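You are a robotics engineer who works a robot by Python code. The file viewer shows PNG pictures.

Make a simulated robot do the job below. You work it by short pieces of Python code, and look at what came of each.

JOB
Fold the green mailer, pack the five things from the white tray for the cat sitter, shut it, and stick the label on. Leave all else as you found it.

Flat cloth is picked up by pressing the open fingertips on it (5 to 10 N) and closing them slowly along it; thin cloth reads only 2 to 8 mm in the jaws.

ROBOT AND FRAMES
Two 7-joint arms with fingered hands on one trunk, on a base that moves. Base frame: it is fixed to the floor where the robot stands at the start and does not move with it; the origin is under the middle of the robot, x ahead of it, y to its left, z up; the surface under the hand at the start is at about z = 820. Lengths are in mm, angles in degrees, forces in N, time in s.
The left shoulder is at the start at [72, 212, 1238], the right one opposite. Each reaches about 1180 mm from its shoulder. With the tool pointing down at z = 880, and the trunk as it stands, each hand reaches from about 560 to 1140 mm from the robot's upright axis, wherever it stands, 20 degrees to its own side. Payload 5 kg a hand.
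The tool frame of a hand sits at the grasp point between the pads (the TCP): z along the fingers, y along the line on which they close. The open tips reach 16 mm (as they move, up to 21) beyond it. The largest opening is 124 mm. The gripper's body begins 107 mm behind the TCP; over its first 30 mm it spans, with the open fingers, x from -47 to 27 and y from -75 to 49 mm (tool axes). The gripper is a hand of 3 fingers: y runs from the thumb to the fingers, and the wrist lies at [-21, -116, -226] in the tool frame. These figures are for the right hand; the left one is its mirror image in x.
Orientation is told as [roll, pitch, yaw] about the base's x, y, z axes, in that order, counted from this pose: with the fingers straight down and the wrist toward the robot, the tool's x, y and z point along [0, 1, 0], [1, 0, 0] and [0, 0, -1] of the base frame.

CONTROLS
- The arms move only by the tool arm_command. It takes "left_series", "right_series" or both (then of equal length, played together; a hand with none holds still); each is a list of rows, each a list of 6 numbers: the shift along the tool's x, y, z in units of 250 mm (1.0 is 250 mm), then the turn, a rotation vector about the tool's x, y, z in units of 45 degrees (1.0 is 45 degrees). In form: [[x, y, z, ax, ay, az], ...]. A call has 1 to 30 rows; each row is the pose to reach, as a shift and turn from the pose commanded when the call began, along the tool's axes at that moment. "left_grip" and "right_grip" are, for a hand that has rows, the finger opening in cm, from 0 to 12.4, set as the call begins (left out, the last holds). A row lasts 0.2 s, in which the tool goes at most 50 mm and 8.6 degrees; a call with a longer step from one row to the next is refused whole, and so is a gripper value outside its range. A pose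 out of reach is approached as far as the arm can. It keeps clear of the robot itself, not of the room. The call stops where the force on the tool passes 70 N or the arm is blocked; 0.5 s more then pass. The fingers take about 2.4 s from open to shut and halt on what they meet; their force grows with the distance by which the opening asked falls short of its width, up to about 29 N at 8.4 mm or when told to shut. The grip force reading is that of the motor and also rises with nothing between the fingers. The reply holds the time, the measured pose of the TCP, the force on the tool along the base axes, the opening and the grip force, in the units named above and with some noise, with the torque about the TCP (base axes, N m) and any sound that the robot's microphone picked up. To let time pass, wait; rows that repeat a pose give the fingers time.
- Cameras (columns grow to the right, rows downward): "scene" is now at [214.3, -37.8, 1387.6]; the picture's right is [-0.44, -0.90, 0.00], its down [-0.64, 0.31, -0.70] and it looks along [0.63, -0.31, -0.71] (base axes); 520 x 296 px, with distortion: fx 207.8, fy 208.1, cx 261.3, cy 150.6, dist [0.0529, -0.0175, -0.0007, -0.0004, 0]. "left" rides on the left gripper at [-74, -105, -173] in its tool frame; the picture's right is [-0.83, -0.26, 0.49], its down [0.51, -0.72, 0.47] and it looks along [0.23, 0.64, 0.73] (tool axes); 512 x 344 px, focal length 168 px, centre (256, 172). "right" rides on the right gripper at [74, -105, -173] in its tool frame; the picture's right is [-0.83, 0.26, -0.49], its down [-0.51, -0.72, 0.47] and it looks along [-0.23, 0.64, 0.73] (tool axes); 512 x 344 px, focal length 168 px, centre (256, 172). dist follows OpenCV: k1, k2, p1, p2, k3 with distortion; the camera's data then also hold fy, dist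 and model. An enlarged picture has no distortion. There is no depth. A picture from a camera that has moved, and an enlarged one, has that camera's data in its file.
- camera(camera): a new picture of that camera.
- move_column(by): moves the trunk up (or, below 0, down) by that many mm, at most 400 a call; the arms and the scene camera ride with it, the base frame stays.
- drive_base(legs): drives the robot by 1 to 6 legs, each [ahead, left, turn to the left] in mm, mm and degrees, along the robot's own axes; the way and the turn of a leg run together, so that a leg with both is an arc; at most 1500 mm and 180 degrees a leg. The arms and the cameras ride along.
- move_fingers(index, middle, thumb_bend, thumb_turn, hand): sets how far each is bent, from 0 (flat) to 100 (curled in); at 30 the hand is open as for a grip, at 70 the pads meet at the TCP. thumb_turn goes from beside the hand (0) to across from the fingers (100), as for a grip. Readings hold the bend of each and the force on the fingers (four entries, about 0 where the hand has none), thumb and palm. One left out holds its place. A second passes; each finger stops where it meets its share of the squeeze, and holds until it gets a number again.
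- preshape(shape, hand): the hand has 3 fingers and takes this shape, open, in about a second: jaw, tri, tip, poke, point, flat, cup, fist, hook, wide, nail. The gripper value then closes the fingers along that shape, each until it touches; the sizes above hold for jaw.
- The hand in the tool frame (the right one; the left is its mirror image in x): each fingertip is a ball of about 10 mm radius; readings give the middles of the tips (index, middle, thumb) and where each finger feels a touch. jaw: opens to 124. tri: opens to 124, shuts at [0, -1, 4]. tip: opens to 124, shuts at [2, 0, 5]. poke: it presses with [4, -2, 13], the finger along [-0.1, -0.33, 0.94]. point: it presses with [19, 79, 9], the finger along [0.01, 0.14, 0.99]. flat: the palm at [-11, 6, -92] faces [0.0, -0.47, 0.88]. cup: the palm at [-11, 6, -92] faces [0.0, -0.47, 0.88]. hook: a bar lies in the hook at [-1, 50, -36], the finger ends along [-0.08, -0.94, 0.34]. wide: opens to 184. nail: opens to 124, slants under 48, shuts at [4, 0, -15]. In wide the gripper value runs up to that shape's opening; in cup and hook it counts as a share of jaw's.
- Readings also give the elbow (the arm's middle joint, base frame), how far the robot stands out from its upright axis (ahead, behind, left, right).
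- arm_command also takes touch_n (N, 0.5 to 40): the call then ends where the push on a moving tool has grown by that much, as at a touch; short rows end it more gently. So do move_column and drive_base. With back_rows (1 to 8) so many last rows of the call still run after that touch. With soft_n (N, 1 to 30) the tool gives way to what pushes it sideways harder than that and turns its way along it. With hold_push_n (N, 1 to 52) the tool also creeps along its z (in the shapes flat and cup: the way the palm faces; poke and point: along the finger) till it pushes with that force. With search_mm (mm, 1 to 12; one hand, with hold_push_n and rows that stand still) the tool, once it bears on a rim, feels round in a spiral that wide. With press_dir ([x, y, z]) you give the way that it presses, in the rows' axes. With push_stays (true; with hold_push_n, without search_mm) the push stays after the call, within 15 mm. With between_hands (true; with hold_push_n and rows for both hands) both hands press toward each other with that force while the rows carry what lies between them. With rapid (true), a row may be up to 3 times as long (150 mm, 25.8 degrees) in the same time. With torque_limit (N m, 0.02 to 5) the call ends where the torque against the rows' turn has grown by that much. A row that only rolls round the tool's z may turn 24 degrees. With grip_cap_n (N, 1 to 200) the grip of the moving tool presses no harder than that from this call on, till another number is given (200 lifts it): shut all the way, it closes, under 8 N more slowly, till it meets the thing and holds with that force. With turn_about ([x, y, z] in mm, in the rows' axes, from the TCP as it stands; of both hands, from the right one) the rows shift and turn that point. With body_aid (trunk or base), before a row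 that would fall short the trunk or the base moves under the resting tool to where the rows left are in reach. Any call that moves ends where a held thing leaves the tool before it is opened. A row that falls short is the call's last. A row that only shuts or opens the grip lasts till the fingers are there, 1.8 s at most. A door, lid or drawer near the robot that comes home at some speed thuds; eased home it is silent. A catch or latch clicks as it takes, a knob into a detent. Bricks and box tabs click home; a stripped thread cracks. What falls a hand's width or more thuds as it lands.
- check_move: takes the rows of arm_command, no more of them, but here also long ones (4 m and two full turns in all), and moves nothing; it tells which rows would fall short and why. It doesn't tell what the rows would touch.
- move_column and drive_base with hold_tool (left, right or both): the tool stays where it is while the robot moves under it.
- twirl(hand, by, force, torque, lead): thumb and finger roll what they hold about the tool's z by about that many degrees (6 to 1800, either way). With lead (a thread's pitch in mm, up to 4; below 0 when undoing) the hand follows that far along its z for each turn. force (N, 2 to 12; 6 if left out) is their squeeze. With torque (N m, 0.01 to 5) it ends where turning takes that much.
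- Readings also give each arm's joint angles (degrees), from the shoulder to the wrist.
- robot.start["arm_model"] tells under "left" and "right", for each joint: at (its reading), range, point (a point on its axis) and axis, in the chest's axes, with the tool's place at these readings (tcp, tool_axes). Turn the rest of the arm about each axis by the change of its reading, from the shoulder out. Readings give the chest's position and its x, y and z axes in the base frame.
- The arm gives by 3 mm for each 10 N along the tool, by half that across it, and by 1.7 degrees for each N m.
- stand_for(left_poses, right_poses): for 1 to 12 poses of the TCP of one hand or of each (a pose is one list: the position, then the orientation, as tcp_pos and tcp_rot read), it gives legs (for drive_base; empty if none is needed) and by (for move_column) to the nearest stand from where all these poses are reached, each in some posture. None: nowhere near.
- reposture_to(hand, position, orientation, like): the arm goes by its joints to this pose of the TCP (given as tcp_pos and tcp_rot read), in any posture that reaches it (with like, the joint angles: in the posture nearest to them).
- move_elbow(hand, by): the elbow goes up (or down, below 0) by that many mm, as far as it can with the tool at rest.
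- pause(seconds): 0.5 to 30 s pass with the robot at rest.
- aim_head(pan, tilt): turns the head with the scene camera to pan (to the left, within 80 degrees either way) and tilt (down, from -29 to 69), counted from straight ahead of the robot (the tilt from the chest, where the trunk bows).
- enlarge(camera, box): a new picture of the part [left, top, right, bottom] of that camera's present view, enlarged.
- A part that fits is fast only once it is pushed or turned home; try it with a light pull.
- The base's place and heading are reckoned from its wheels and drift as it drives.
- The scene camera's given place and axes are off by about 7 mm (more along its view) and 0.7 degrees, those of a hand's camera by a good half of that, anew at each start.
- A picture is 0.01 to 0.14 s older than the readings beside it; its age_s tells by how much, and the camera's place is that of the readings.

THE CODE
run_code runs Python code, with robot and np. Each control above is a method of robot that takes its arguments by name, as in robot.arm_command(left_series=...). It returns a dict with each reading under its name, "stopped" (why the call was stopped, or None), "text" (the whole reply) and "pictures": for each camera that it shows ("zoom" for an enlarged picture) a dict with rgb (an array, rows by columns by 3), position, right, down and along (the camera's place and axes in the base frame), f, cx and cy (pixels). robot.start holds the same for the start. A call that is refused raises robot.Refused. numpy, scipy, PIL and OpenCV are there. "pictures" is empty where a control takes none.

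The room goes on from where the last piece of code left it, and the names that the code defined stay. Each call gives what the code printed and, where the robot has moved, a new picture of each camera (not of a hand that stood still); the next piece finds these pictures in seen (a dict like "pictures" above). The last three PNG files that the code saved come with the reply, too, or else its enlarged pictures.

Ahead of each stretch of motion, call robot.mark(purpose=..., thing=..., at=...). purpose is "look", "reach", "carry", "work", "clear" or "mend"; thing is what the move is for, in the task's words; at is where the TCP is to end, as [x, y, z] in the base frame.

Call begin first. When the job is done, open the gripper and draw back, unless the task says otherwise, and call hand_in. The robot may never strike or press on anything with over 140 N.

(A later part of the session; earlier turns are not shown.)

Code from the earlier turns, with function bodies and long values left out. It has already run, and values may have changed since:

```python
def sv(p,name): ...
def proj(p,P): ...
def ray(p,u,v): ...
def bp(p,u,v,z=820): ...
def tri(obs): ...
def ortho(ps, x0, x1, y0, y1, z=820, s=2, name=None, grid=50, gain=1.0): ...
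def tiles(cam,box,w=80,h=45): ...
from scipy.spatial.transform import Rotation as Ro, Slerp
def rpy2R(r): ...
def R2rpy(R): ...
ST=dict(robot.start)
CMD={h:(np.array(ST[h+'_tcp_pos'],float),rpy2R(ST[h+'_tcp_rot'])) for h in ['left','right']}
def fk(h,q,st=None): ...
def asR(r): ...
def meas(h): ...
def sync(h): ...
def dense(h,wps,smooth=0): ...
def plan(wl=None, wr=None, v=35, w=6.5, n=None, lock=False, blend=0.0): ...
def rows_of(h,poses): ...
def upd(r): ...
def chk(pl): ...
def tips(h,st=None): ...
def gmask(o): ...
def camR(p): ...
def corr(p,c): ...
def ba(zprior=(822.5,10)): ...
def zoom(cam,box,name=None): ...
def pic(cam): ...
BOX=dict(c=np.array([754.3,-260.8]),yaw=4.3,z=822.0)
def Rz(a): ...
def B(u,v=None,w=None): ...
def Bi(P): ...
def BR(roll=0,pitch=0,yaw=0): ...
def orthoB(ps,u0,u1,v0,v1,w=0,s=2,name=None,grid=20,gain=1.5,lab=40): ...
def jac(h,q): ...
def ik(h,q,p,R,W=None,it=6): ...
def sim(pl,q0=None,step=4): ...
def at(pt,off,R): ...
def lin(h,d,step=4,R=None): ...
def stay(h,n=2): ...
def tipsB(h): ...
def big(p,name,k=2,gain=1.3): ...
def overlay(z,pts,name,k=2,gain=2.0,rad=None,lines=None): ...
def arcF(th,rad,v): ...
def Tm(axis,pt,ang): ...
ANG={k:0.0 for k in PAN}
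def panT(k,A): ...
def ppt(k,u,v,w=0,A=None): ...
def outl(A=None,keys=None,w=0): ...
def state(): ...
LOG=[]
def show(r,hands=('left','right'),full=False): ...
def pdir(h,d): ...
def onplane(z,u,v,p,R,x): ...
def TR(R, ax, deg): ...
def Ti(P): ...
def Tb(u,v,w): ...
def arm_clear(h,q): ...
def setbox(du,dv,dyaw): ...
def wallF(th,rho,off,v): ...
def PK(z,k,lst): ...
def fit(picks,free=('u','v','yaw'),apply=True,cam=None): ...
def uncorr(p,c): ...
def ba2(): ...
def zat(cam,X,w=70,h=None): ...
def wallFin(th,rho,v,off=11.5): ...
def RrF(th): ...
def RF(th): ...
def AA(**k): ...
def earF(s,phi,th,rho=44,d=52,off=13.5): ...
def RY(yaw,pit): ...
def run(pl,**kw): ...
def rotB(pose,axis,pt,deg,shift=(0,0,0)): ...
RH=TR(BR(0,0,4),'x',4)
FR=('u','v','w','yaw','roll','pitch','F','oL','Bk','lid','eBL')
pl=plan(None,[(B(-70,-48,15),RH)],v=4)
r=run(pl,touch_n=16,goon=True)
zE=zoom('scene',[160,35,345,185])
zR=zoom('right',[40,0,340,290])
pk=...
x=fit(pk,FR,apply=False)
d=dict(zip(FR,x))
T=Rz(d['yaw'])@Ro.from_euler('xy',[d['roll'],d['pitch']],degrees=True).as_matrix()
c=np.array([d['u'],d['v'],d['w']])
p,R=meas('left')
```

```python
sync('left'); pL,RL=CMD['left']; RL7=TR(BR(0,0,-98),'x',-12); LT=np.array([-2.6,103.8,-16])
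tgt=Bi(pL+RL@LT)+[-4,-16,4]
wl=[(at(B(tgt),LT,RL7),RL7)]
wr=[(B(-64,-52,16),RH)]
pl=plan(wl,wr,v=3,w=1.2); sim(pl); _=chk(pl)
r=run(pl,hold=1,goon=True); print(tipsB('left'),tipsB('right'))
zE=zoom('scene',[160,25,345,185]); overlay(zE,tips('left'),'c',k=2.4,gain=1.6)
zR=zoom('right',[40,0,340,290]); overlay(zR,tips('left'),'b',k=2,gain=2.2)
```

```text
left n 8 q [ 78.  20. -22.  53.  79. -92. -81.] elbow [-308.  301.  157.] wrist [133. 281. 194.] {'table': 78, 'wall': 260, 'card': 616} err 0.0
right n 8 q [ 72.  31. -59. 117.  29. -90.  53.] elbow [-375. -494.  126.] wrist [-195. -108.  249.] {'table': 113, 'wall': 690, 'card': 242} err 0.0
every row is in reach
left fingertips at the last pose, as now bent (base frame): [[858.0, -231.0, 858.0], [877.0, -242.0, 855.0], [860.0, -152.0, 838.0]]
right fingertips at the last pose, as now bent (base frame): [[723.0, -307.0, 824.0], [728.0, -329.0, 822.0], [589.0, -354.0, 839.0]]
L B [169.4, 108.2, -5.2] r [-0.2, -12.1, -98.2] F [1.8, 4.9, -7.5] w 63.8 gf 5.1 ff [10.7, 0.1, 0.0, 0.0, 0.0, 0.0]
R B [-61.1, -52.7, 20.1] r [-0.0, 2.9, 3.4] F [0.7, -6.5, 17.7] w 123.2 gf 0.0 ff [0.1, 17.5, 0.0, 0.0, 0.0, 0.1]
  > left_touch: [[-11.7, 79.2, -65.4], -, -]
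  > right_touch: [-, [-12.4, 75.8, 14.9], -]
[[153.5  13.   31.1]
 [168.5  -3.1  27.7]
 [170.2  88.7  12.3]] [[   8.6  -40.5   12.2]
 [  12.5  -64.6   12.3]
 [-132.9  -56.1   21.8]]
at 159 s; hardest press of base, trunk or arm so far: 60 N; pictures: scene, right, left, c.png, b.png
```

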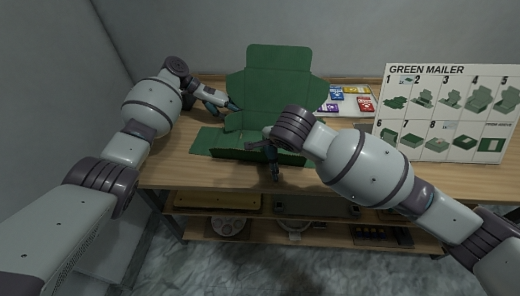

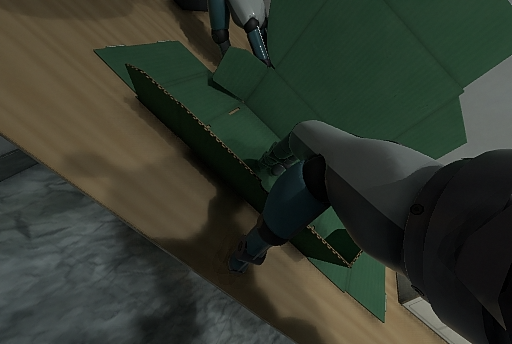

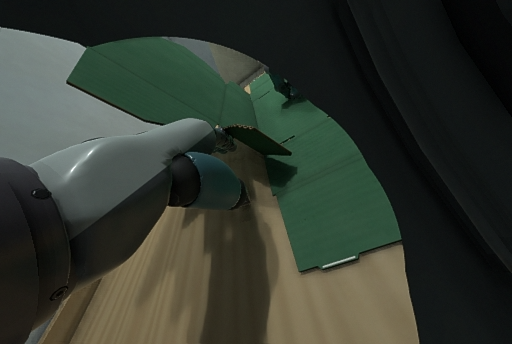

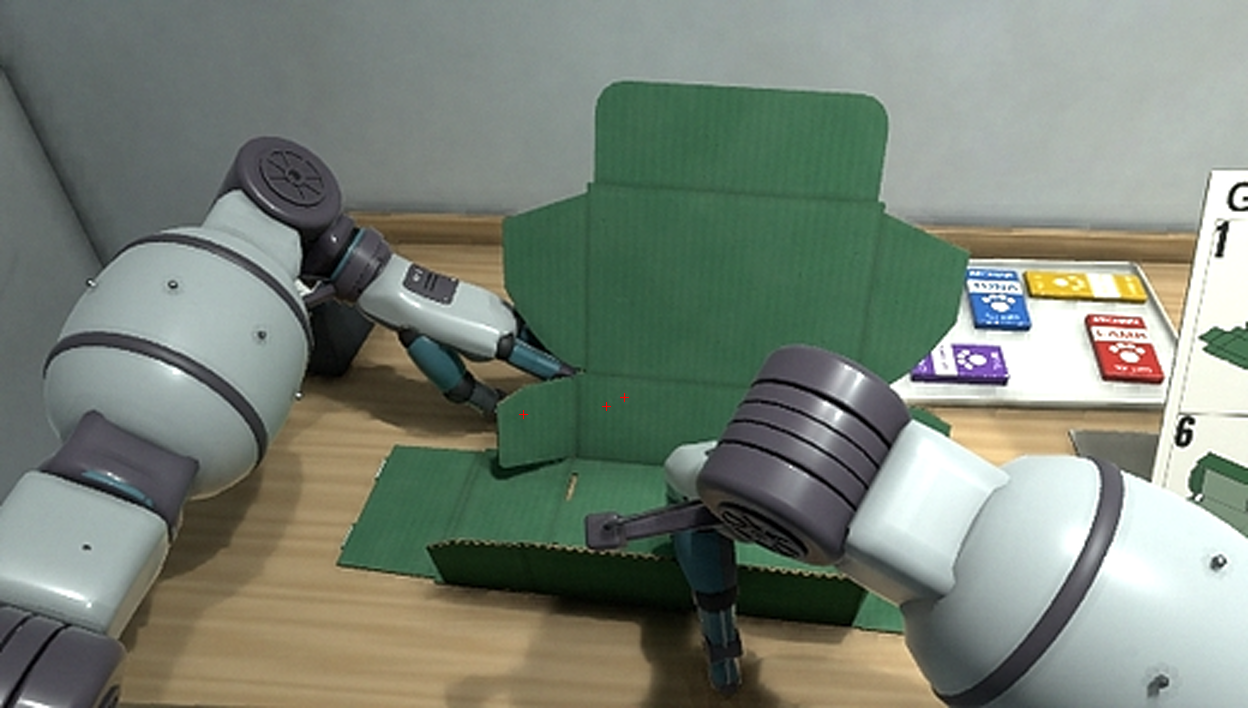

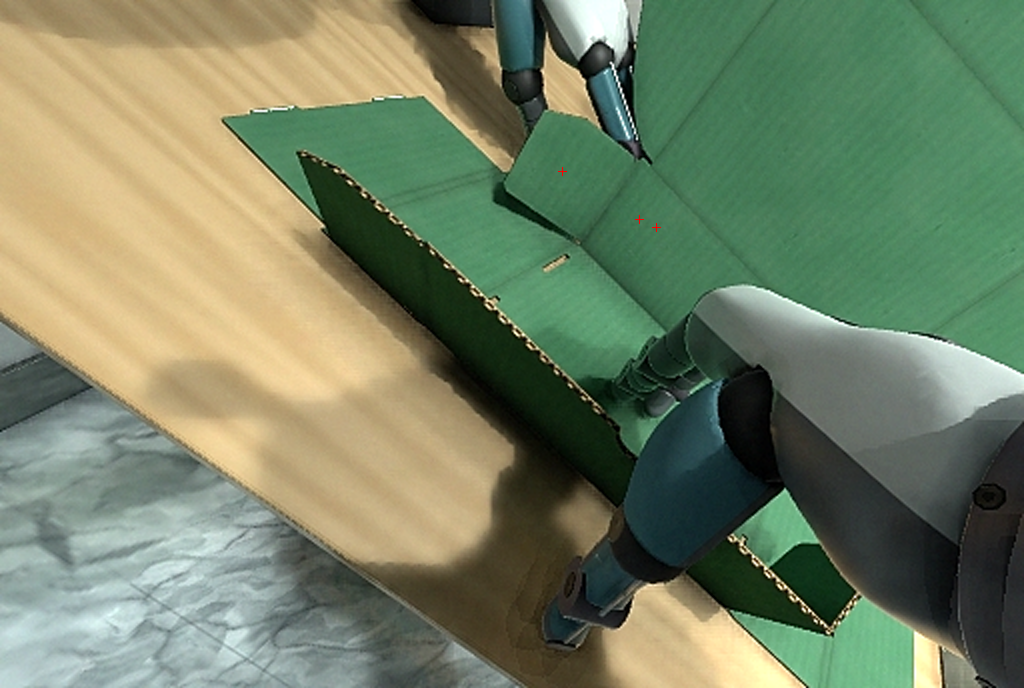

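```python
sync('right')
r=run(stay('right',4),hold_push_n=24,push_stays=True,press_dir=pdir('right',[0,0,-1])); show(r,('left',))
zE=zoom('scene',[160,25,345,185]); zR=zoom('right',[40,0,340,290])
ANG.update(Bk=50,eBL=45,F=74)
setbox(14,-70,-11)
overlay(zE,tips('left'),'c',k=2.4,gain=1.6,lines=outl()); overlay(zR,tips('left'),'b',k=2,gain=2.2,lines=outl())
```

```text
R B [-61.2, -52.4, 18.6] r [-0.2, 2.1, 3.3] F [0.5, -7.1, 22.9] w 122.8 gf 0.0 ff [0.1, 22.3, 0.1, 0.0, 0.0, 0.1]
  > left_touch: [[-11.1, 77.6, -67.7], -, -]
  > right_touch: [-, [-12.7, 74.2, 14.9], -]
L B [169.7, 108.5, -4.5] r [0.0, -11.9, -98.0] F [2.4, 4.6, -8.5] w 63.8 gf 5.9 ff [11.1, 0.0, 0.0, 0.0, 0.0, 0.0]
  > left_touch: [[-11.1, 77.6, -67.7], -, -]
  > right_touch: [-, [-12.7, 74.2, 14.9], -]
at 160 s; hardest press of base, trunk or arm so far: 60 N; pictures: scene, c.png, b.png
```

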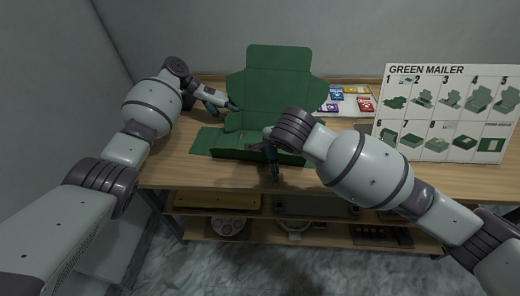

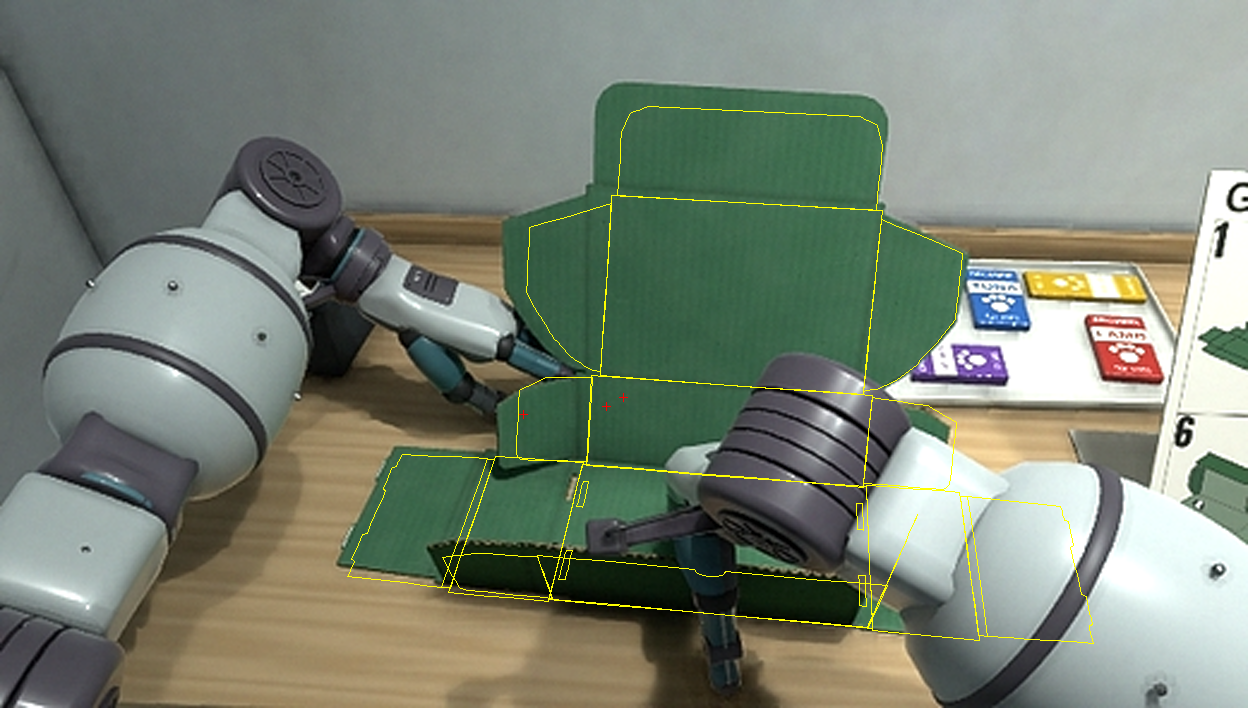

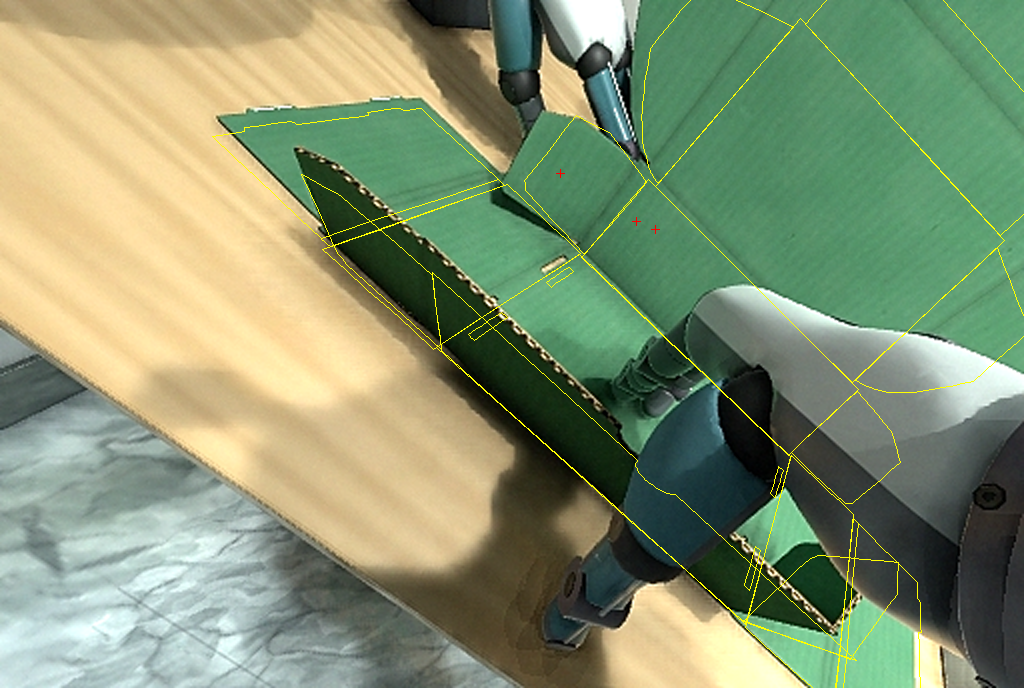

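```python
pk=PK(zE,2.4,[(337,565,'iL',-72,286.5),(396,447,'iL',72,286.5),(503,217,'fL',276,182),(588,184,'lid',306,113),(885,203,'lid',306,-113),(968,250,'fR',276,-182),(575,473,'base',56,117.5),(570,500,'base',25,117.5),(427,547,'eFL',-137.5,193.5),(583,372,'Bk',155.5,117),(856,627,'base',-77,-122),(497,405,'eBL',137.5,193.5)])
pk+=PK(zR,2,[(217,116,'iL',-72,286.5),(422,97,'iL',72,286.5),(565,258,'base',56,117.5),(542,271,'base',25,117.5),(651,164,'Bk',155.5,117),(545,112,'eBL',137.5,193.5),(502,183,'eBL',85,193.5),(836,632,'F',-155.5,-121),(580,245,'base',79,123),(295,150,'eFL',-137.5,193.5)])
_=fit(pk,('u','v','yaw','F','Bk','lid','eBL'))
p,R=meas('left'); state()
print(tipsB('left'),tipsB('right'),Bi(p+R@np.array([-11.1,77.6,-67.7])))
```

```text
fit {'u': np.float64(4.9), 'v': np.float64(11.1), 'yaw': np.float64(-1.1), 'F': np.float64(74.1), 'Bk': np.float64(69.1), 'lid': np.float64(-1.3), 'eBL': np.float64(38.4)} res mm [0.2, 1.5, 1.6, 0.8, 1.3, 1.0, 1.9, 0.8, 1.2, 1.8, 3.2, 1.3, 0.8, 1.0, 1.7, 1.2, 4.9, 1.0, 1.1, 1.8, 2.5, 1.3] 
box in table frame [-15.9 -64.5   0. ] -4.72
left B [110.1 196.   -4.5] rot [  0.  -11.9 -85.9] F [2.4, 4.6, -8.5] T [0.08, 0.01, 0.09] ff [11.1, 0.0, 0.0, 0.0, 0.0, 0.0] tips [[-2.5, 101.6, -15.1], [14.9, 114.8, -9.1], [3.5, 22.5, -13.1]] q [78.2, 19.9, -22.5, 52.6, 78.8, -92.5, -80.7]
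right B [-81.9  -9.8  18.6] rot [-0.2  2.1 15.4] F [0.5, -7.1, 22.9] T [0.03, -1.7, -0.47] ff [0.1, 22.3, 0.1, 0.0, 0.0, 0.1] tips [[8.0, 70.6, 4.3], [-14.8, 72.0, 4.0], [0.8, -71.9, 1.9]] q [71.0, 31.3, -58.4, 117.4, 26.9, -89.0, 53.6]
[[114.5  99.8  31.2]
 [132.9  86.9  28.1]
 [114.9 177.   13. ]] [[ -16.2   16.6   11.7]
 [  -8.8   -5.    12. ]
 [-151.5  -28.1   19.3]] [103.43841328 133.40839862  77.74650308]
at 160 s; hardest press of base, trunk or arm so far: 60 N; pictures: none, as the robot has not moved
```

```python
sync('right'); r=run(stay('right',3),hold_push_n=29,push_stays=True,press_dir=pdir('right',[0,0,-1]),quiet=True)
sync('left'); LT=np.array([-3,104,-17.]); pL,RL=CMD['left']; t0=Bi(pL+RL@LT); print(t0)
def RLy(y,p): return TR(BR(0,0,y),'x',p)
wl=[(at(B(t0+d),LT,RLy(y,-12)),RLy(y,-12)) for d,y in (([-8,0,4],-87),([-17,0,12],-88.5),([-26,-2,22],-90),([-35,-5,32],-90))]
pl=plan(wl,None,v=4,w=1.5); sim(pl); _=chk(pl)
robot.mark(purpose='work',thing='fold up the back wall',at=[float(x) for x in wl[-1][0]])
r=run(pl,touch_n=12,goon=True); show(r,('right',)); print(tipsB('left'))
ANG.update(Bk=95)
zE=zoom('scene',[160,5,345,185]); zR=zoom('right',[40,0,340,290])
overlay(zE,tips('left'),'c',k=2.4,gain=1.6,lines=outl()); overlay(zR,tips('left'),'b',k=2,gain=2.2,lines=outl())
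```

```text
[113.72235138  97.79336132  33.77988803]
left n 11 q [ 77.  22. -22.  60.  81. -97. -78.] elbow [-320.  314.  152.] wrist [116. 277. 224.] {'table': 85, 'wall': 264, 'card': 611} err 0.0
every row is in reach
left fingertips at the last pose, as now bent (base frame): [[823.0, -233.0, 888.0], [841.0, -247.0, 886.0], [831.0, -157.0, 870.0]]
L B [80.7, 191.2, 23.2] r [-0.0, -11.6, -89.7] F [5.3, 9.6, -15.1] w 61.0 gf 10.4 ff [21.3, 0.1, 0.0, 0.0, 0.0, 0.1]
  > left_touch: [[-10.6, 73.7, -72.0], -, -]
  > right_touch: [-, [-10.3, 73.0, 15.8], -]
R B [-81.7, -9.8, 27.7] r [-0.4, -0.0, 15.4] F [-3.7, -8.5, 35.0] w 123.7 gf 0.0 ff [0.0, 34.8, 0.1, 0.1, 0.1, 0.1]
  > left_touch: [[-10.6, 73.7, -72.0], -, -]
  > right_touch: [-, [-10.3, 73.0, 15.8], -]
[[ 80.6  97.1  55.9]
 [ 96.2  80.7  55.2]
 [ 84.3 171.8  40.6]]
at 164 s; hardest press of base, trunk or arm so far: 60 N; pictures: scene, right, left, c.png, b.png
```

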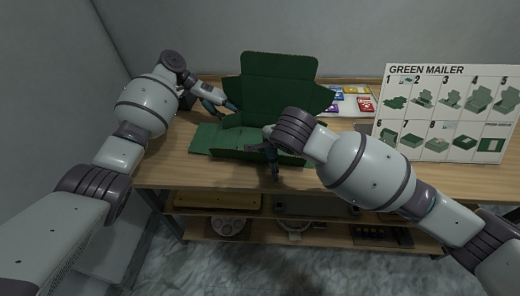

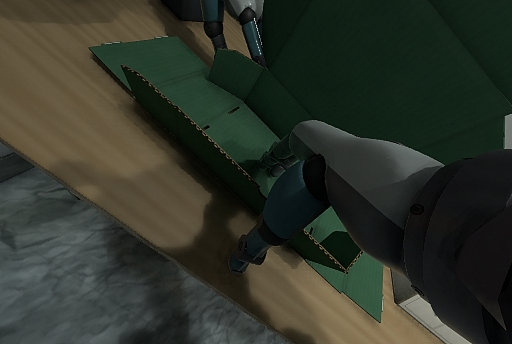

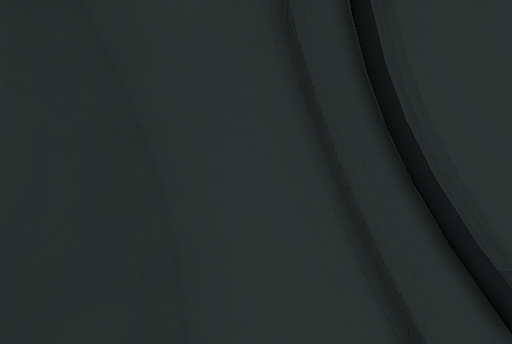

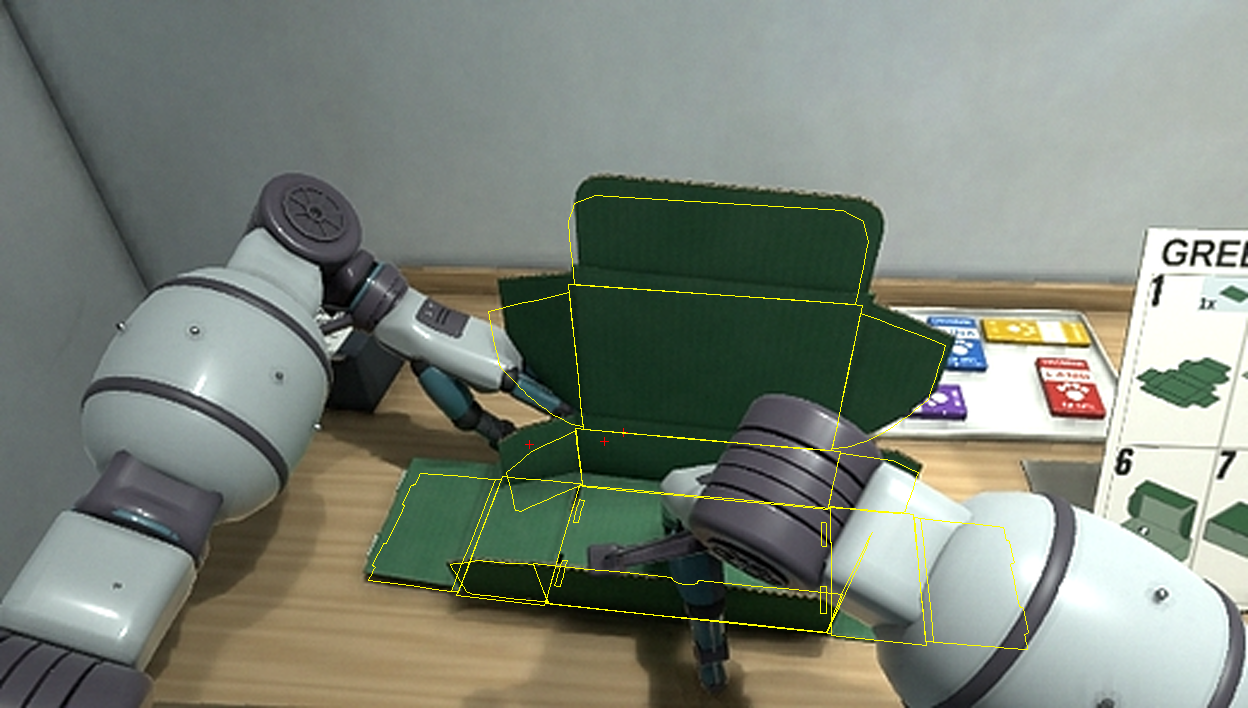

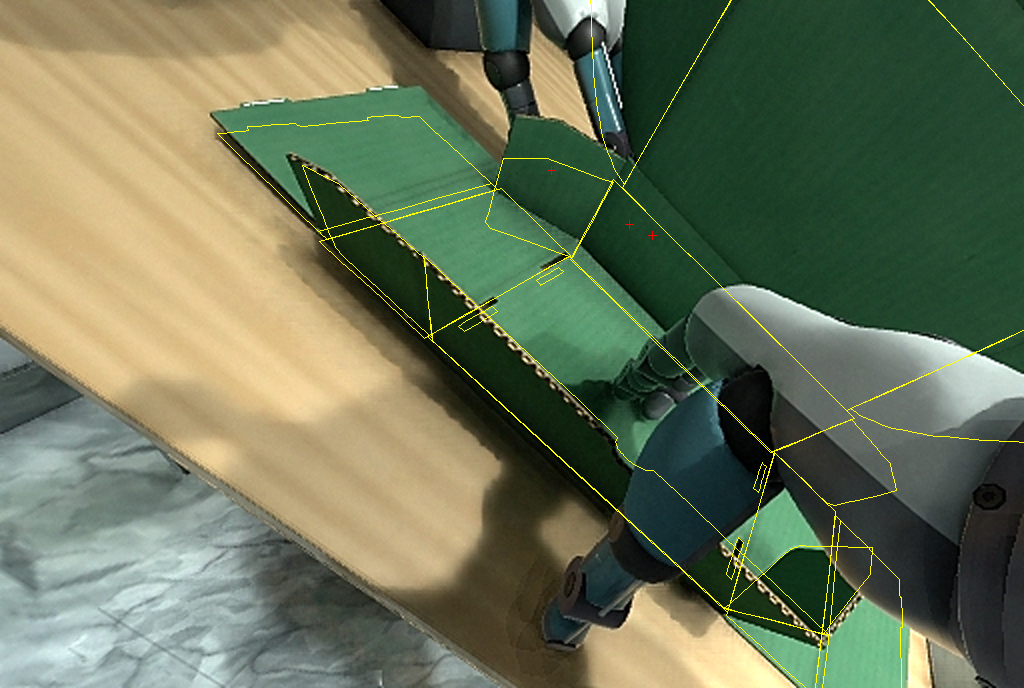

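```python
sync('left'); pL,RL=CMD['left']; t0=Bi(pL+RL@LT); print(t0)
wl=[(at(B(t0+d),LT,RLy(y,-12)),RLy(y,-12)) for d,y in (([-1,0,-12],-90),([-5,0,-22],-90))]
pl=plan(wl,None,v=5,w=1.5); sim(pl)
robot.mark(purpose='mend',thing='fold up the back wall',at=[float(x) for x in wl[-1][0]])
r=run(pl,hold=2,goon=True); show(r,('right',)); print(tipsB('left'))
zE=zoom('scene',[160,5,345,185]); zR=zoom('right',[130,30,280,150])
overlay(zE,tips('left'),'c',k=2.4,gain=1.6,lines=outl()); overlay(zR,tips('left'),'b',k=2,gain=2.6)
```

```text
[78.23920532 92.73146699 60.76488304]
left n 5 q [ 75.  21. -22.  59.  80. -96. -80.] elbow [-328.  313.  141.] wrist [110. 277. 197.] {'table': 78, 'wall': 264, 'card': 611} err 0.0
L B [75.8, 191.5, 4.8] r [-0.2, -12.9, -89.6] F [5.4, 10.8, -9.1] w 61.9 gf 8.7 ff [17.4, 0.0, 0.1, 0.1, 0.0, 0.0]
  > left_touch: [[-12.8, 74.9, -70.8], -, -]
  > right_touch: [-, [-9.9, 75.1, 15.2], -]
R B [-83.6, -9.5, 20.5] r [-0.3, 1.4, 15.4] F [-2.8, -8.4, 28.8] w 122.9 gf 0.0 ff [0.0, 28.3, 0.0, 0.0, 0.0, 0.0]
  > left_touch: [[-12.8, 74.9, -70.8], -, -]
  > right_touch: [-, [-9.9, 75.1, 15.2], -]
[[ 75.8  97.1  39.8]
 [ 91.5  81.7  39.2]
 [ 79.5 172.5  22.6]]
at 166 s; hardest press of base, trunk or arm so far: 60 N; pictures: scene, right, left, c.png, b.png
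```

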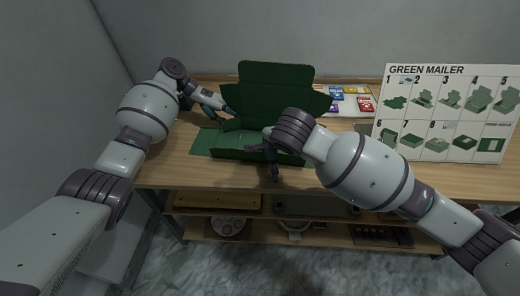

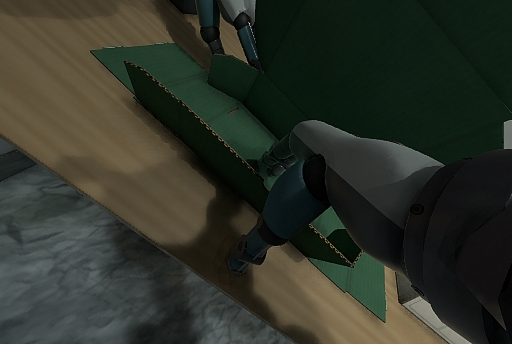

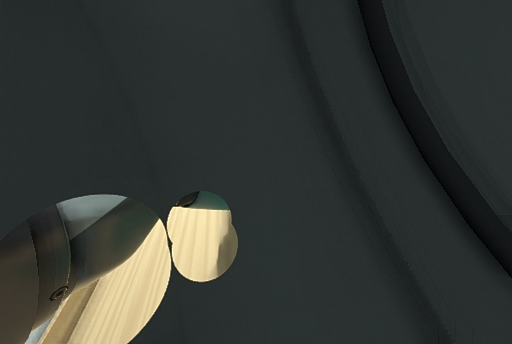

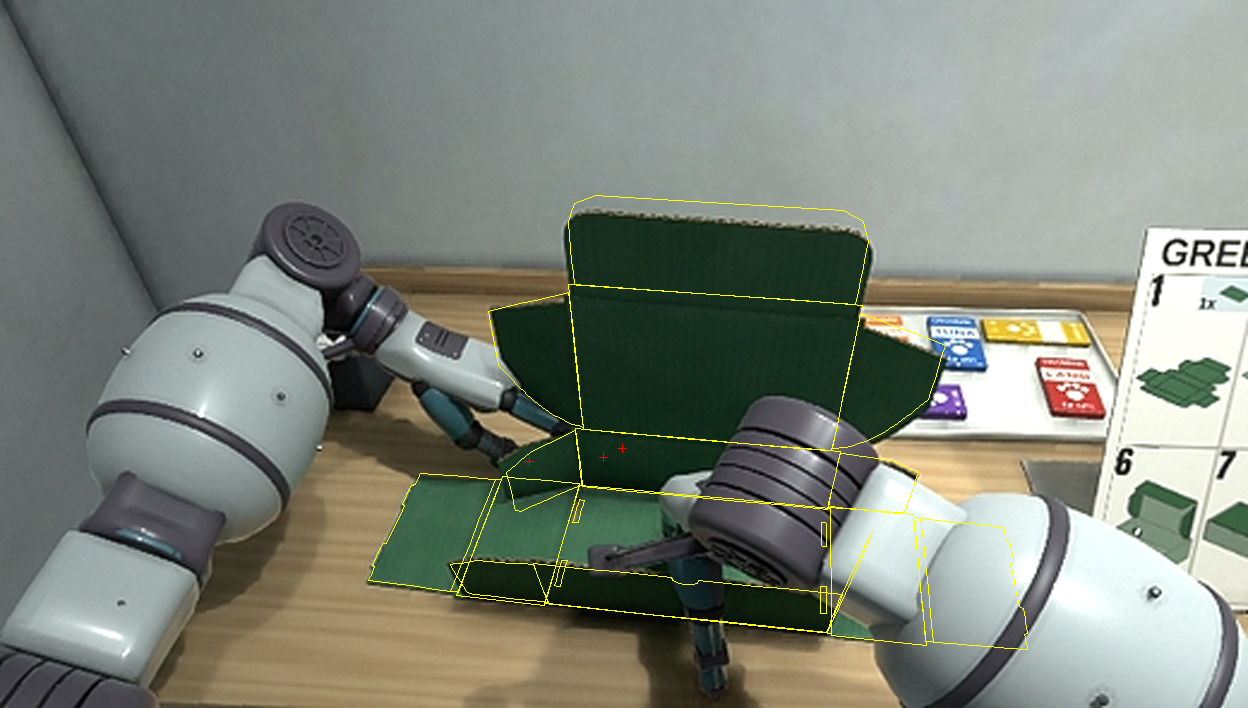

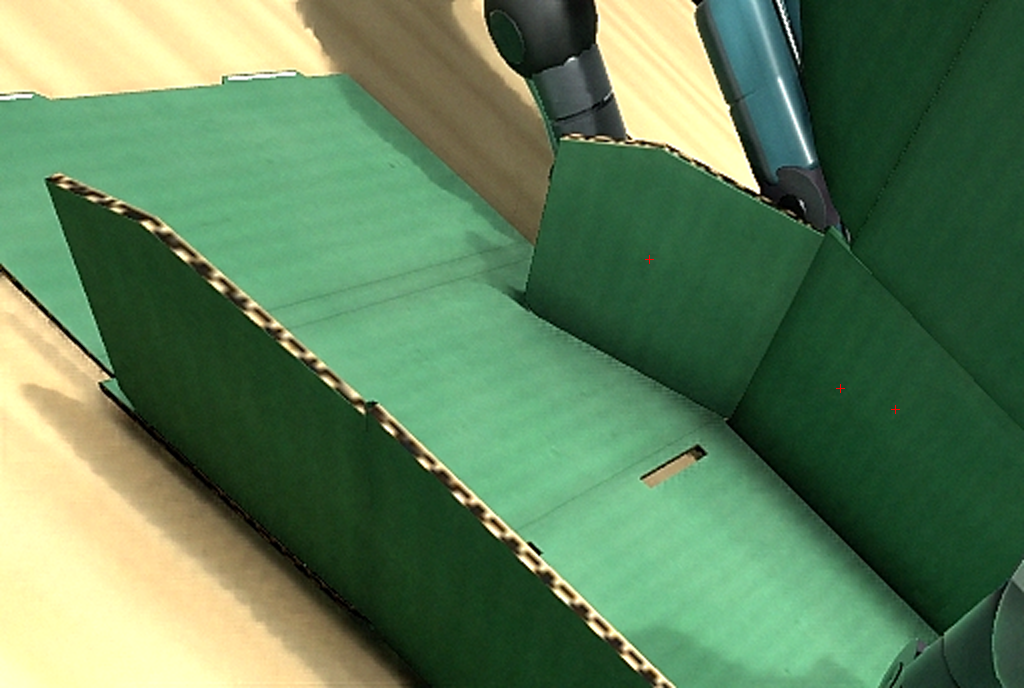

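```python
sync('left'); pL,RL=CMD['left']; t0=Bi(pL+RL@LT); print(t0)
wl=[(at(B(t0+d),LT,RLy(y,p_)),RLy(y,p_)) for d,y,p_ in (([-2,6,-4],-90,-12.5),([-10,7,-4],-90,-12),([-17,5,-2],-89,-12))]
pl=plan(wl,None,v=4,w=1.5); sim(pl)
r=run(pl,hold=2,goon=True); show(r,('right',)); print(tipsB('left'))
ANG.update(Bk=110,eBL=10)
zE=zoom('scene',[160,5,345,185]); zR=zoom('right',[130,30,280,150])
overlay(zE,tips('left'),'c',k=2.4,gain=1.6,lines=outl()); overlay(zR,tips('left'),'b',k=2,gain=2.6)
```

```text
[73.56198757 93.87202048 44.59905907]
left n 7 q [ 72.  23. -21.  65.  81. -96. -77.] elbow [-345.  327.  128.] wrist [ 89. 286. 201.] {'table': 73, 'wall': 250, 'card': 618} err 0.1
!! off left 6.1 0.5
L B [61.5, 195.4, 8.9] r [-0.2, -12.1, -88.5] F [11.8, 5.0, -4.0] w 63.6 gf 6.7 ff [13.1, 0.0, 0.0, 0.0, 0.1, 0.0]
  > left_touch: [[-9.6, 86.6, -38.0], -, -]
  > right_touch: [-, [-9.7, 73.2, 16.8], -]
R B [-84.5, -8.7, 19.9] r [-0.1, 0.6, 16.1] F [-7.3, -5.0, 31.5] w 123.1 gf 0.0 ff [0.1, 31.2, 0.0, 0.0, 0.0, 0.0]
  > left_touch: [[-9.6, 86.6, -38.0], -, -]
  > right_touch: [-, [-9.7, 73.2, 16.8], -]
[[ 65.5  99.2  44.5]
 [ 81.3  85.4  43.8]
 [ 65.5 176.2  26.4]]
at 168 s; hardest press of base, trunk or arm so far: 60 N; pictures: scene, left, c.png, b.png
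```

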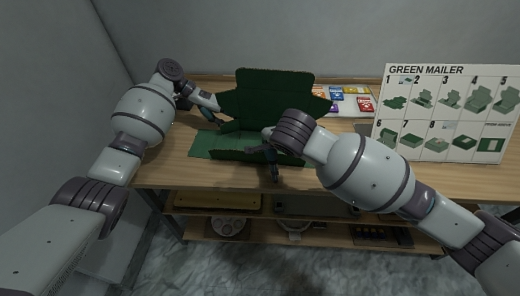

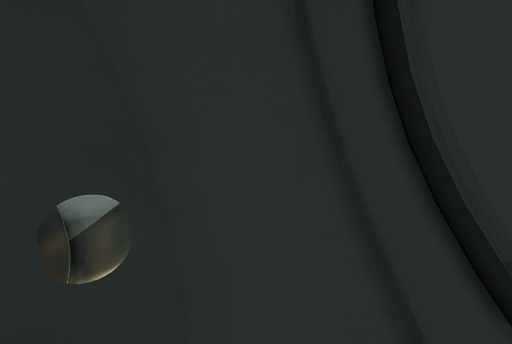

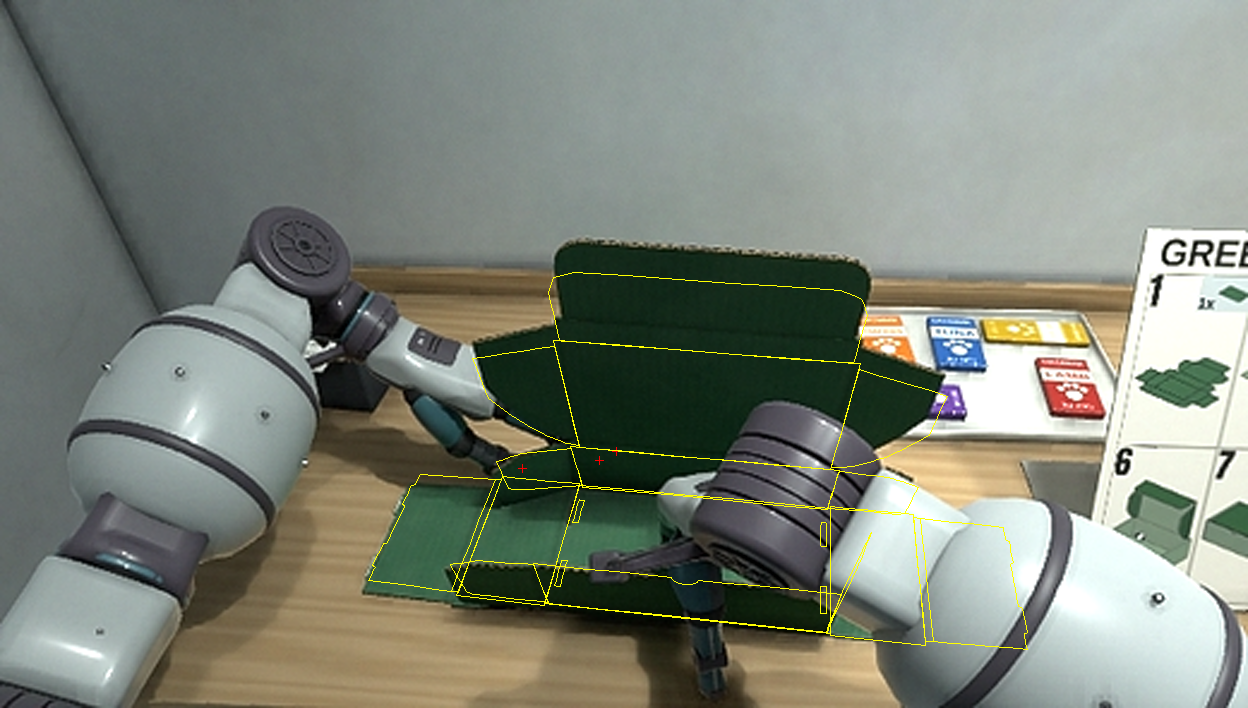

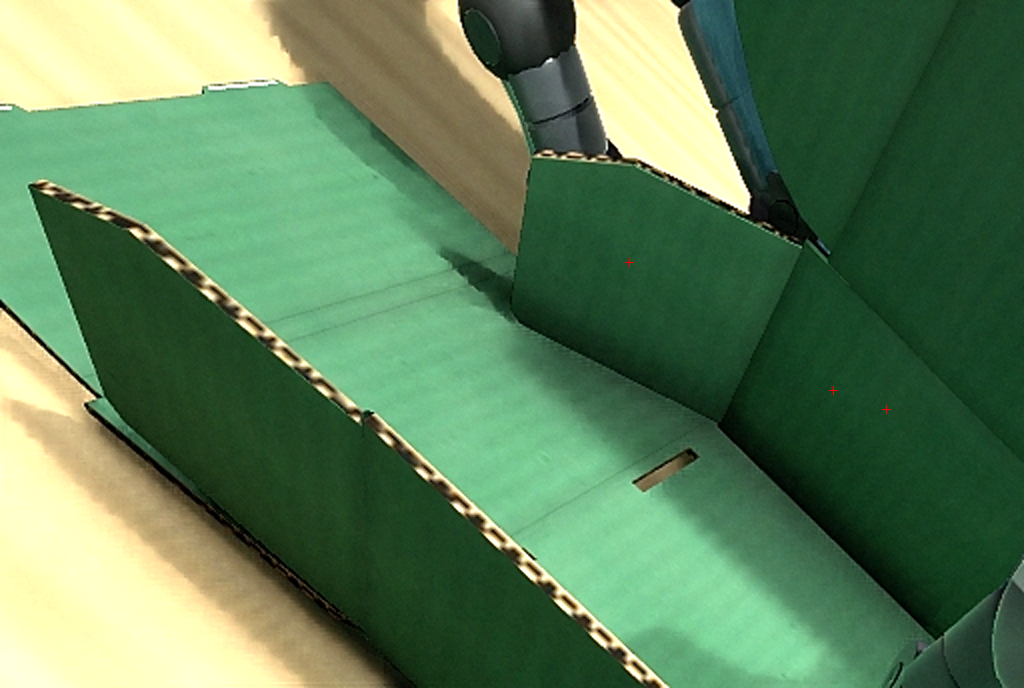

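```python
pk=PK(zE,2.4,[(363,592,'iL',-72,286.5),(417,484,'iL',72,286.5),(473,342,'fL',276,182),(555,316,'lid',306,113),(862,338,'lid',306,-113),(944,374,'fR',276,-182),(830,633,'base',-77,-122),(456,604,'oL',-79,203),(447,572,'eFL',-137.5,193.5)])
pk+=PK(zR,2,[(328,82,'iL',72,286.5),(694,452,'base',56,117.5),(636,488,'base',25,117.5),(829,256,'Bk',155.5,113),(804,243,'Bk',155.5,121),(532,154,'eBL',137.5,193.5),(512,312,'eBL',85,193.5),(637,165,'eBL',150,168),(720,422,'base',79,122),(30,186,'eFL',-137.5,193.5),(85,403,'oL',-79,203)])
_=fit(pk,('u','v','yaw','F','Bk','lid','eBL'))
state(); print(tipsB('left'),tipsB('right'))
print('thumb in wall frame',np.linalg.inv(panT('Bk',ANG))@np.r_[tipsB('left')[2],1],np.linalg.inv(panT('Bk',ANG))@np.r_[tipsB('left')[0],1])
```

```text
fit {'u': np.float64(-4.4), 'v': np.float64(2.5), 'yaw': np.float64(1.8), 'F': np.float64(74.8), 'Bk': np.float64(99.8), 'lid': np.float64(4.4), 'eBL': np.float64(22.6)} res mm [0.4, 5.5, 1.0, 3.1, 3.6, 3.3, 1.6, 2.6, 0.9, 1.4, 3.5, 2.5, 2.2, 0.2, 2.5, 0.2, 1.2, 3.0, 4.4, 1.4] 
box in table frame [-20.  -61.7   0. ] -2.96
left B [ 71.7 190.7   8.9] rot [ -0.2 -12.1 -90.2] F [11.8, 5.0, -4.0] T [-0.13, 0.57, 0.87] ff [13.1, 0.0, 0.0, 0.0, 0.1, 0.0] tips [[1.4, 101.6, -14.6], [16.9, 115.3, -11.0], [3.5, 22.5, -13.1]] q [72.7, 22.8, -20.9, 64.4, 80.8, -95.7, -76.5]
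right B [-80.4  -8.8  19.9] rot [-0.1  0.6 14.4] F [-7.3, -5.0, 31.5] T [0.22, -2.15, -0.23] ff [0.1, 31.2, 0.0, 0.0, 0.0, 0.0] tips [[8.0, 70.6, 4.3], [-15.9, 70.3, 4.9], [0.8, -71.9, 1.9]] q [70.5, 31.5, -58.5, 118.3, 25.8, -88.1, 53.4]
[[ 72.7  94.4  44.5]
 [ 88.2  80.2  43.8]
 [ 75.2 171.5  26.4]] [[ -14.    16.5   14.8]
 [  -8.4   -6.7   14.3]
 [-150.3  -25.8   18.8]]
thumb in wall frame [104.30491314 171.5         -3.90546357   1.        ] [122.56596749  94.4         -4.53307327   1.        ]
at 168 s; hardest press of base, trunk or arm so far: 60 N; pictures: none, as the robot has not moved
```

```python
sync('left'); pL,RL=CMD['left']; LT=np.array([-8,106,-18.]); t0=Bi(pL+RL@LT); print(t0)
wl=[(at(B(t0+d),LT,RLy(y,p_)),RLy(y,p_)) for d,y,p_ in (([5,0,7],-91,-12),([11,-3,17],-92,-11),([22,-6,22],-93,-10))]
pl=plan(wl,None,v=5,w=1.5); sim(pl)
r=run(pl,hold=2,goon=True); show(r,('right',)); print(tipsB('left'))
ANG.update(Bk=85,eBL=10,lid=0)
zE=zoom('scene',[160,5,345,185]); zR=zoom('right',[130,20,280,140])
overlay(zE,tips('left'),'c',k=2.4,gain=1.6,lines=outl()); overlay(zR,tips('left'),'b',k=2,gain=2.6,lines=outl(keys=['Bk','eBL','base']))
```

```text
[63.3459398  90.9068586  48.74686351]
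left n 8 q [ 79.  21. -23.  59.  79. -98. -79.] elbow [-310.  309.  162.] wrist [125. 269. 237.] {'table': 80, 'wall': 253, 'card': 603} err 0.1
L B [96.4, 183.0, 32.7] r [0.6, -9.7, -94.4] F [1.1, 0.5, 0.5] w 67.8 gf 0.8 ff [0.9, 0.0, 0.0, 0.1, 0.0, 0.3]
  > left_touch: [[-21.1, 71.0, -63.8], -, -]
  > right_touch: [-, [-12.3, 75.2, 14.9], -]
R B [-80.9, -8.4, 16.9] r [-0.2, 1.2, 14.5] F [-9.0, -3.4, 26.3] w 123.3 gf 0.0 ff [0.1, 27.9, 0.0, 0.0, 0.0, 0.0]
  > left_touch: [[-21.1, 71.0, -63.8], -, -]
  > right_touch: [-, [-12.3, 75.2, 14.9], -]
[[ 85.2  82.2  68.7]
 [102.8  70.8  62.6]
 [ 98.2 162.8  49.4]]
at 171 s; hardest press of base, trunk or arm so far: 60 N; pictures: scene, left, c.png, b.png
```

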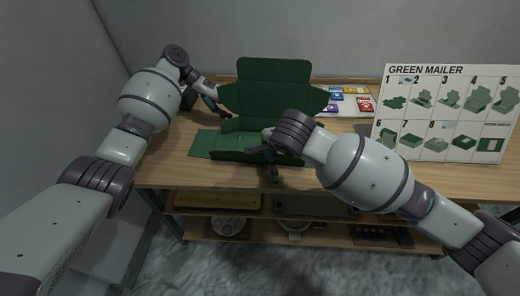

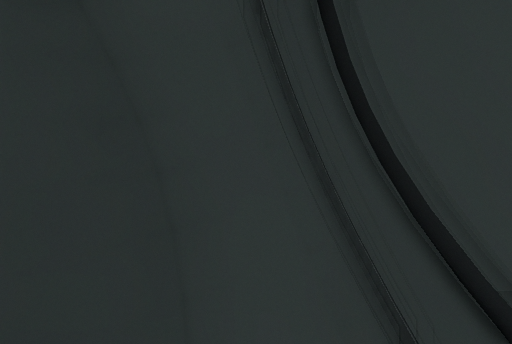

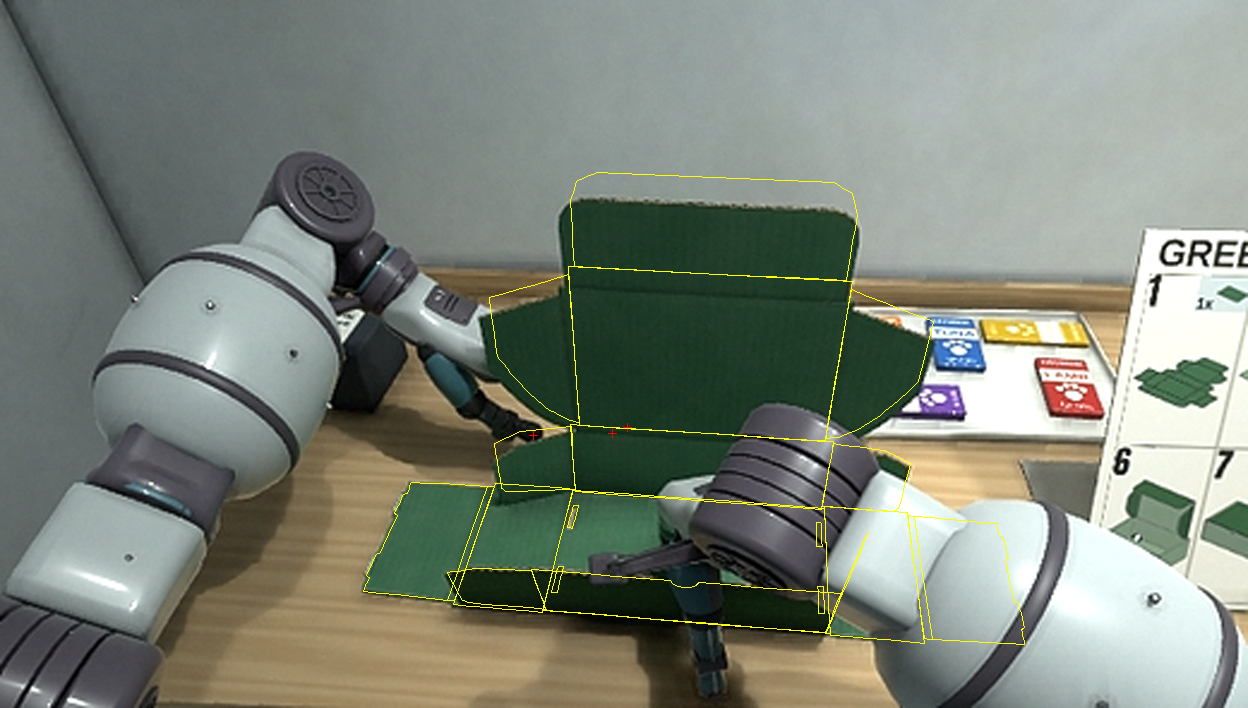

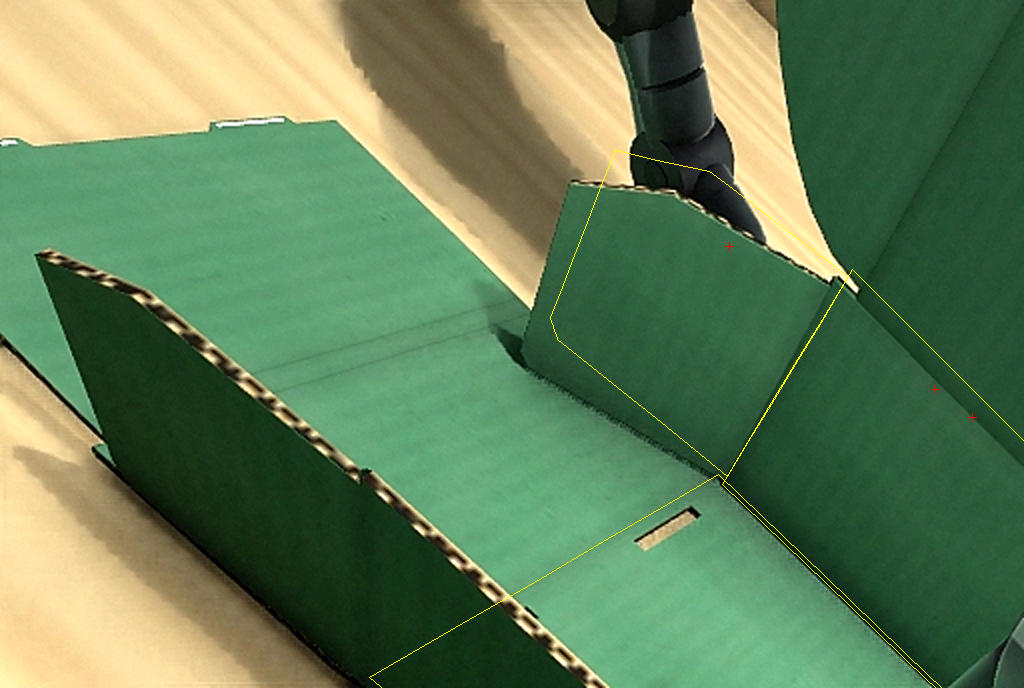

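```python
FT=np.array(ST['left_fingertips']); print(FT)
def earB_frame(s,phi,th):
    n='eB'+('L' if s>0 else 'R'); return panT(n,AA(**{'Bk':th,n:phi}))
def poke_pose(s,phi,th,R,tipsT,rho=42,d=52,off=10):
    T=earB_frame(s,phi,th); Rb=Rz(-BOX['yaw'])@R; q=(tipsT@Rb.T)@T[:3,:3]   # tips in the panel's axes
    o=np.array([77+rho,s*(121+d),0.])-q.mean(0); o[2]=-off-2-q[:,2].max()
    return B(T[:3,:3]@o+T[:3,3])
sync('left'); LT=FT[0]
wl=[(at(B(99,122,61),LT,RLy(-90,-10)),RLy(-90,-10)),(at(B(102,168,47),LT,RLy(-87,-10)),RLy(-87,-10))]
for phi,th,y in ((40,56,-84),(60,56,-80),(80,54,-74),(100,50,-66),(120,48,-58),(135,46,-52),(146,44,-48)):
    R=RLy(y,-8); wl.append((poke_pose(1,phi,th,R,FT[:2],rho=38,d=50),R))
for p_,R in wl: print(Bi(p_+FT@R.T).round(0).tolist())
pl=plan(wl,None,v=11,w=4,blend=1); sim(pl)
robot.mark(purpose='work',thing='fold in the left rear ear',at=[float(x) for x in wl[-1][0]])
r=run({'left':pl['left'][:12]},hold=1); print(tipsB('left'))
ANG.update(Bk=56,eBL=45,lid=-3)
zE=zoom('scene',[160,25,345,185]); zR=zoom('right',[130,0,310,150])
overlay(zE,tips('left'),'c',k=2.4,gain=1.6,lines=outl()); overlay(zR,tips('left'),'b',k=2,gain=2.6,lines=outl(keys=['Bk','eBL','base']))
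```

```text
[[ -3.2 105.9 -18.5]
 [ 15.2 114.8 -10.6]
 [  3.5  22.5 -13.1]]
[[99.0, 122.0, 61.0], [117.0, 112.0, 55.0], [106.0, 203.0, 41.0]]
[[102.0, 168.0, 47.0], [121.0, 159.0, 41.0], [104.0, 249.0, 27.0]]
[[72.0, 174.0, 45.0], [91.0, 166.0, 38.0], [70.0, 256.0, 28.0]]
[[58.0, 161.0, 54.0], [78.0, 154.0, 48.0], [50.0, 242.0, 37.0]]
[[51.0, 143.0, 61.0], [71.0, 139.0, 54.0], [35.0, 224.0, 44.0]]
[[51.0, 126.0, 65.0], [72.0, 125.0, 58.0], [24.0, 204.0, 48.0]]
[[54.0, 109.0, 65.0], [75.0, 110.0, 58.0], [16.0, 182.0, 48.0]]
[[59.0, 96.0, 62.0], [80.0, 99.0, 56.0], [14.0, 164.0, 45.0]]
[[65.0, 87.0, 59.0], [85.0, 92.0, 53.0], [15.0, 152.0, 42.0]]
left n 24 q [ 53.  28. -16. 103.  56. -78. -25.] elbow [-467.  365.   48.] wrist [-88. 230. 233.] {'table': 66, 'wall': 191, 'card': 588} err 0.3
L B [59.4, 272.5, 15.7] r [-0.2, -7.8, -83.2] F [0.8, 1.7, 0.0] w 67.3 gf 0.3 ff [0.8, 0.0, 0.0, 0.0, 0.0, 0.1]
  > left_touch: [[-9.1, 113.2, -23.1], -, -]
  > right_touch: [-, [-12.8, 74.8, 14.9], -]
[[ 68.4 171.3  46.7]
 [ 87.4 162.1  41.8]
 [ 65.4 252.6  31.7]]
at 174 s; hardest press of base, trunk or arm so far: 60 N; pictures: scene, left, c.png, b.png
```

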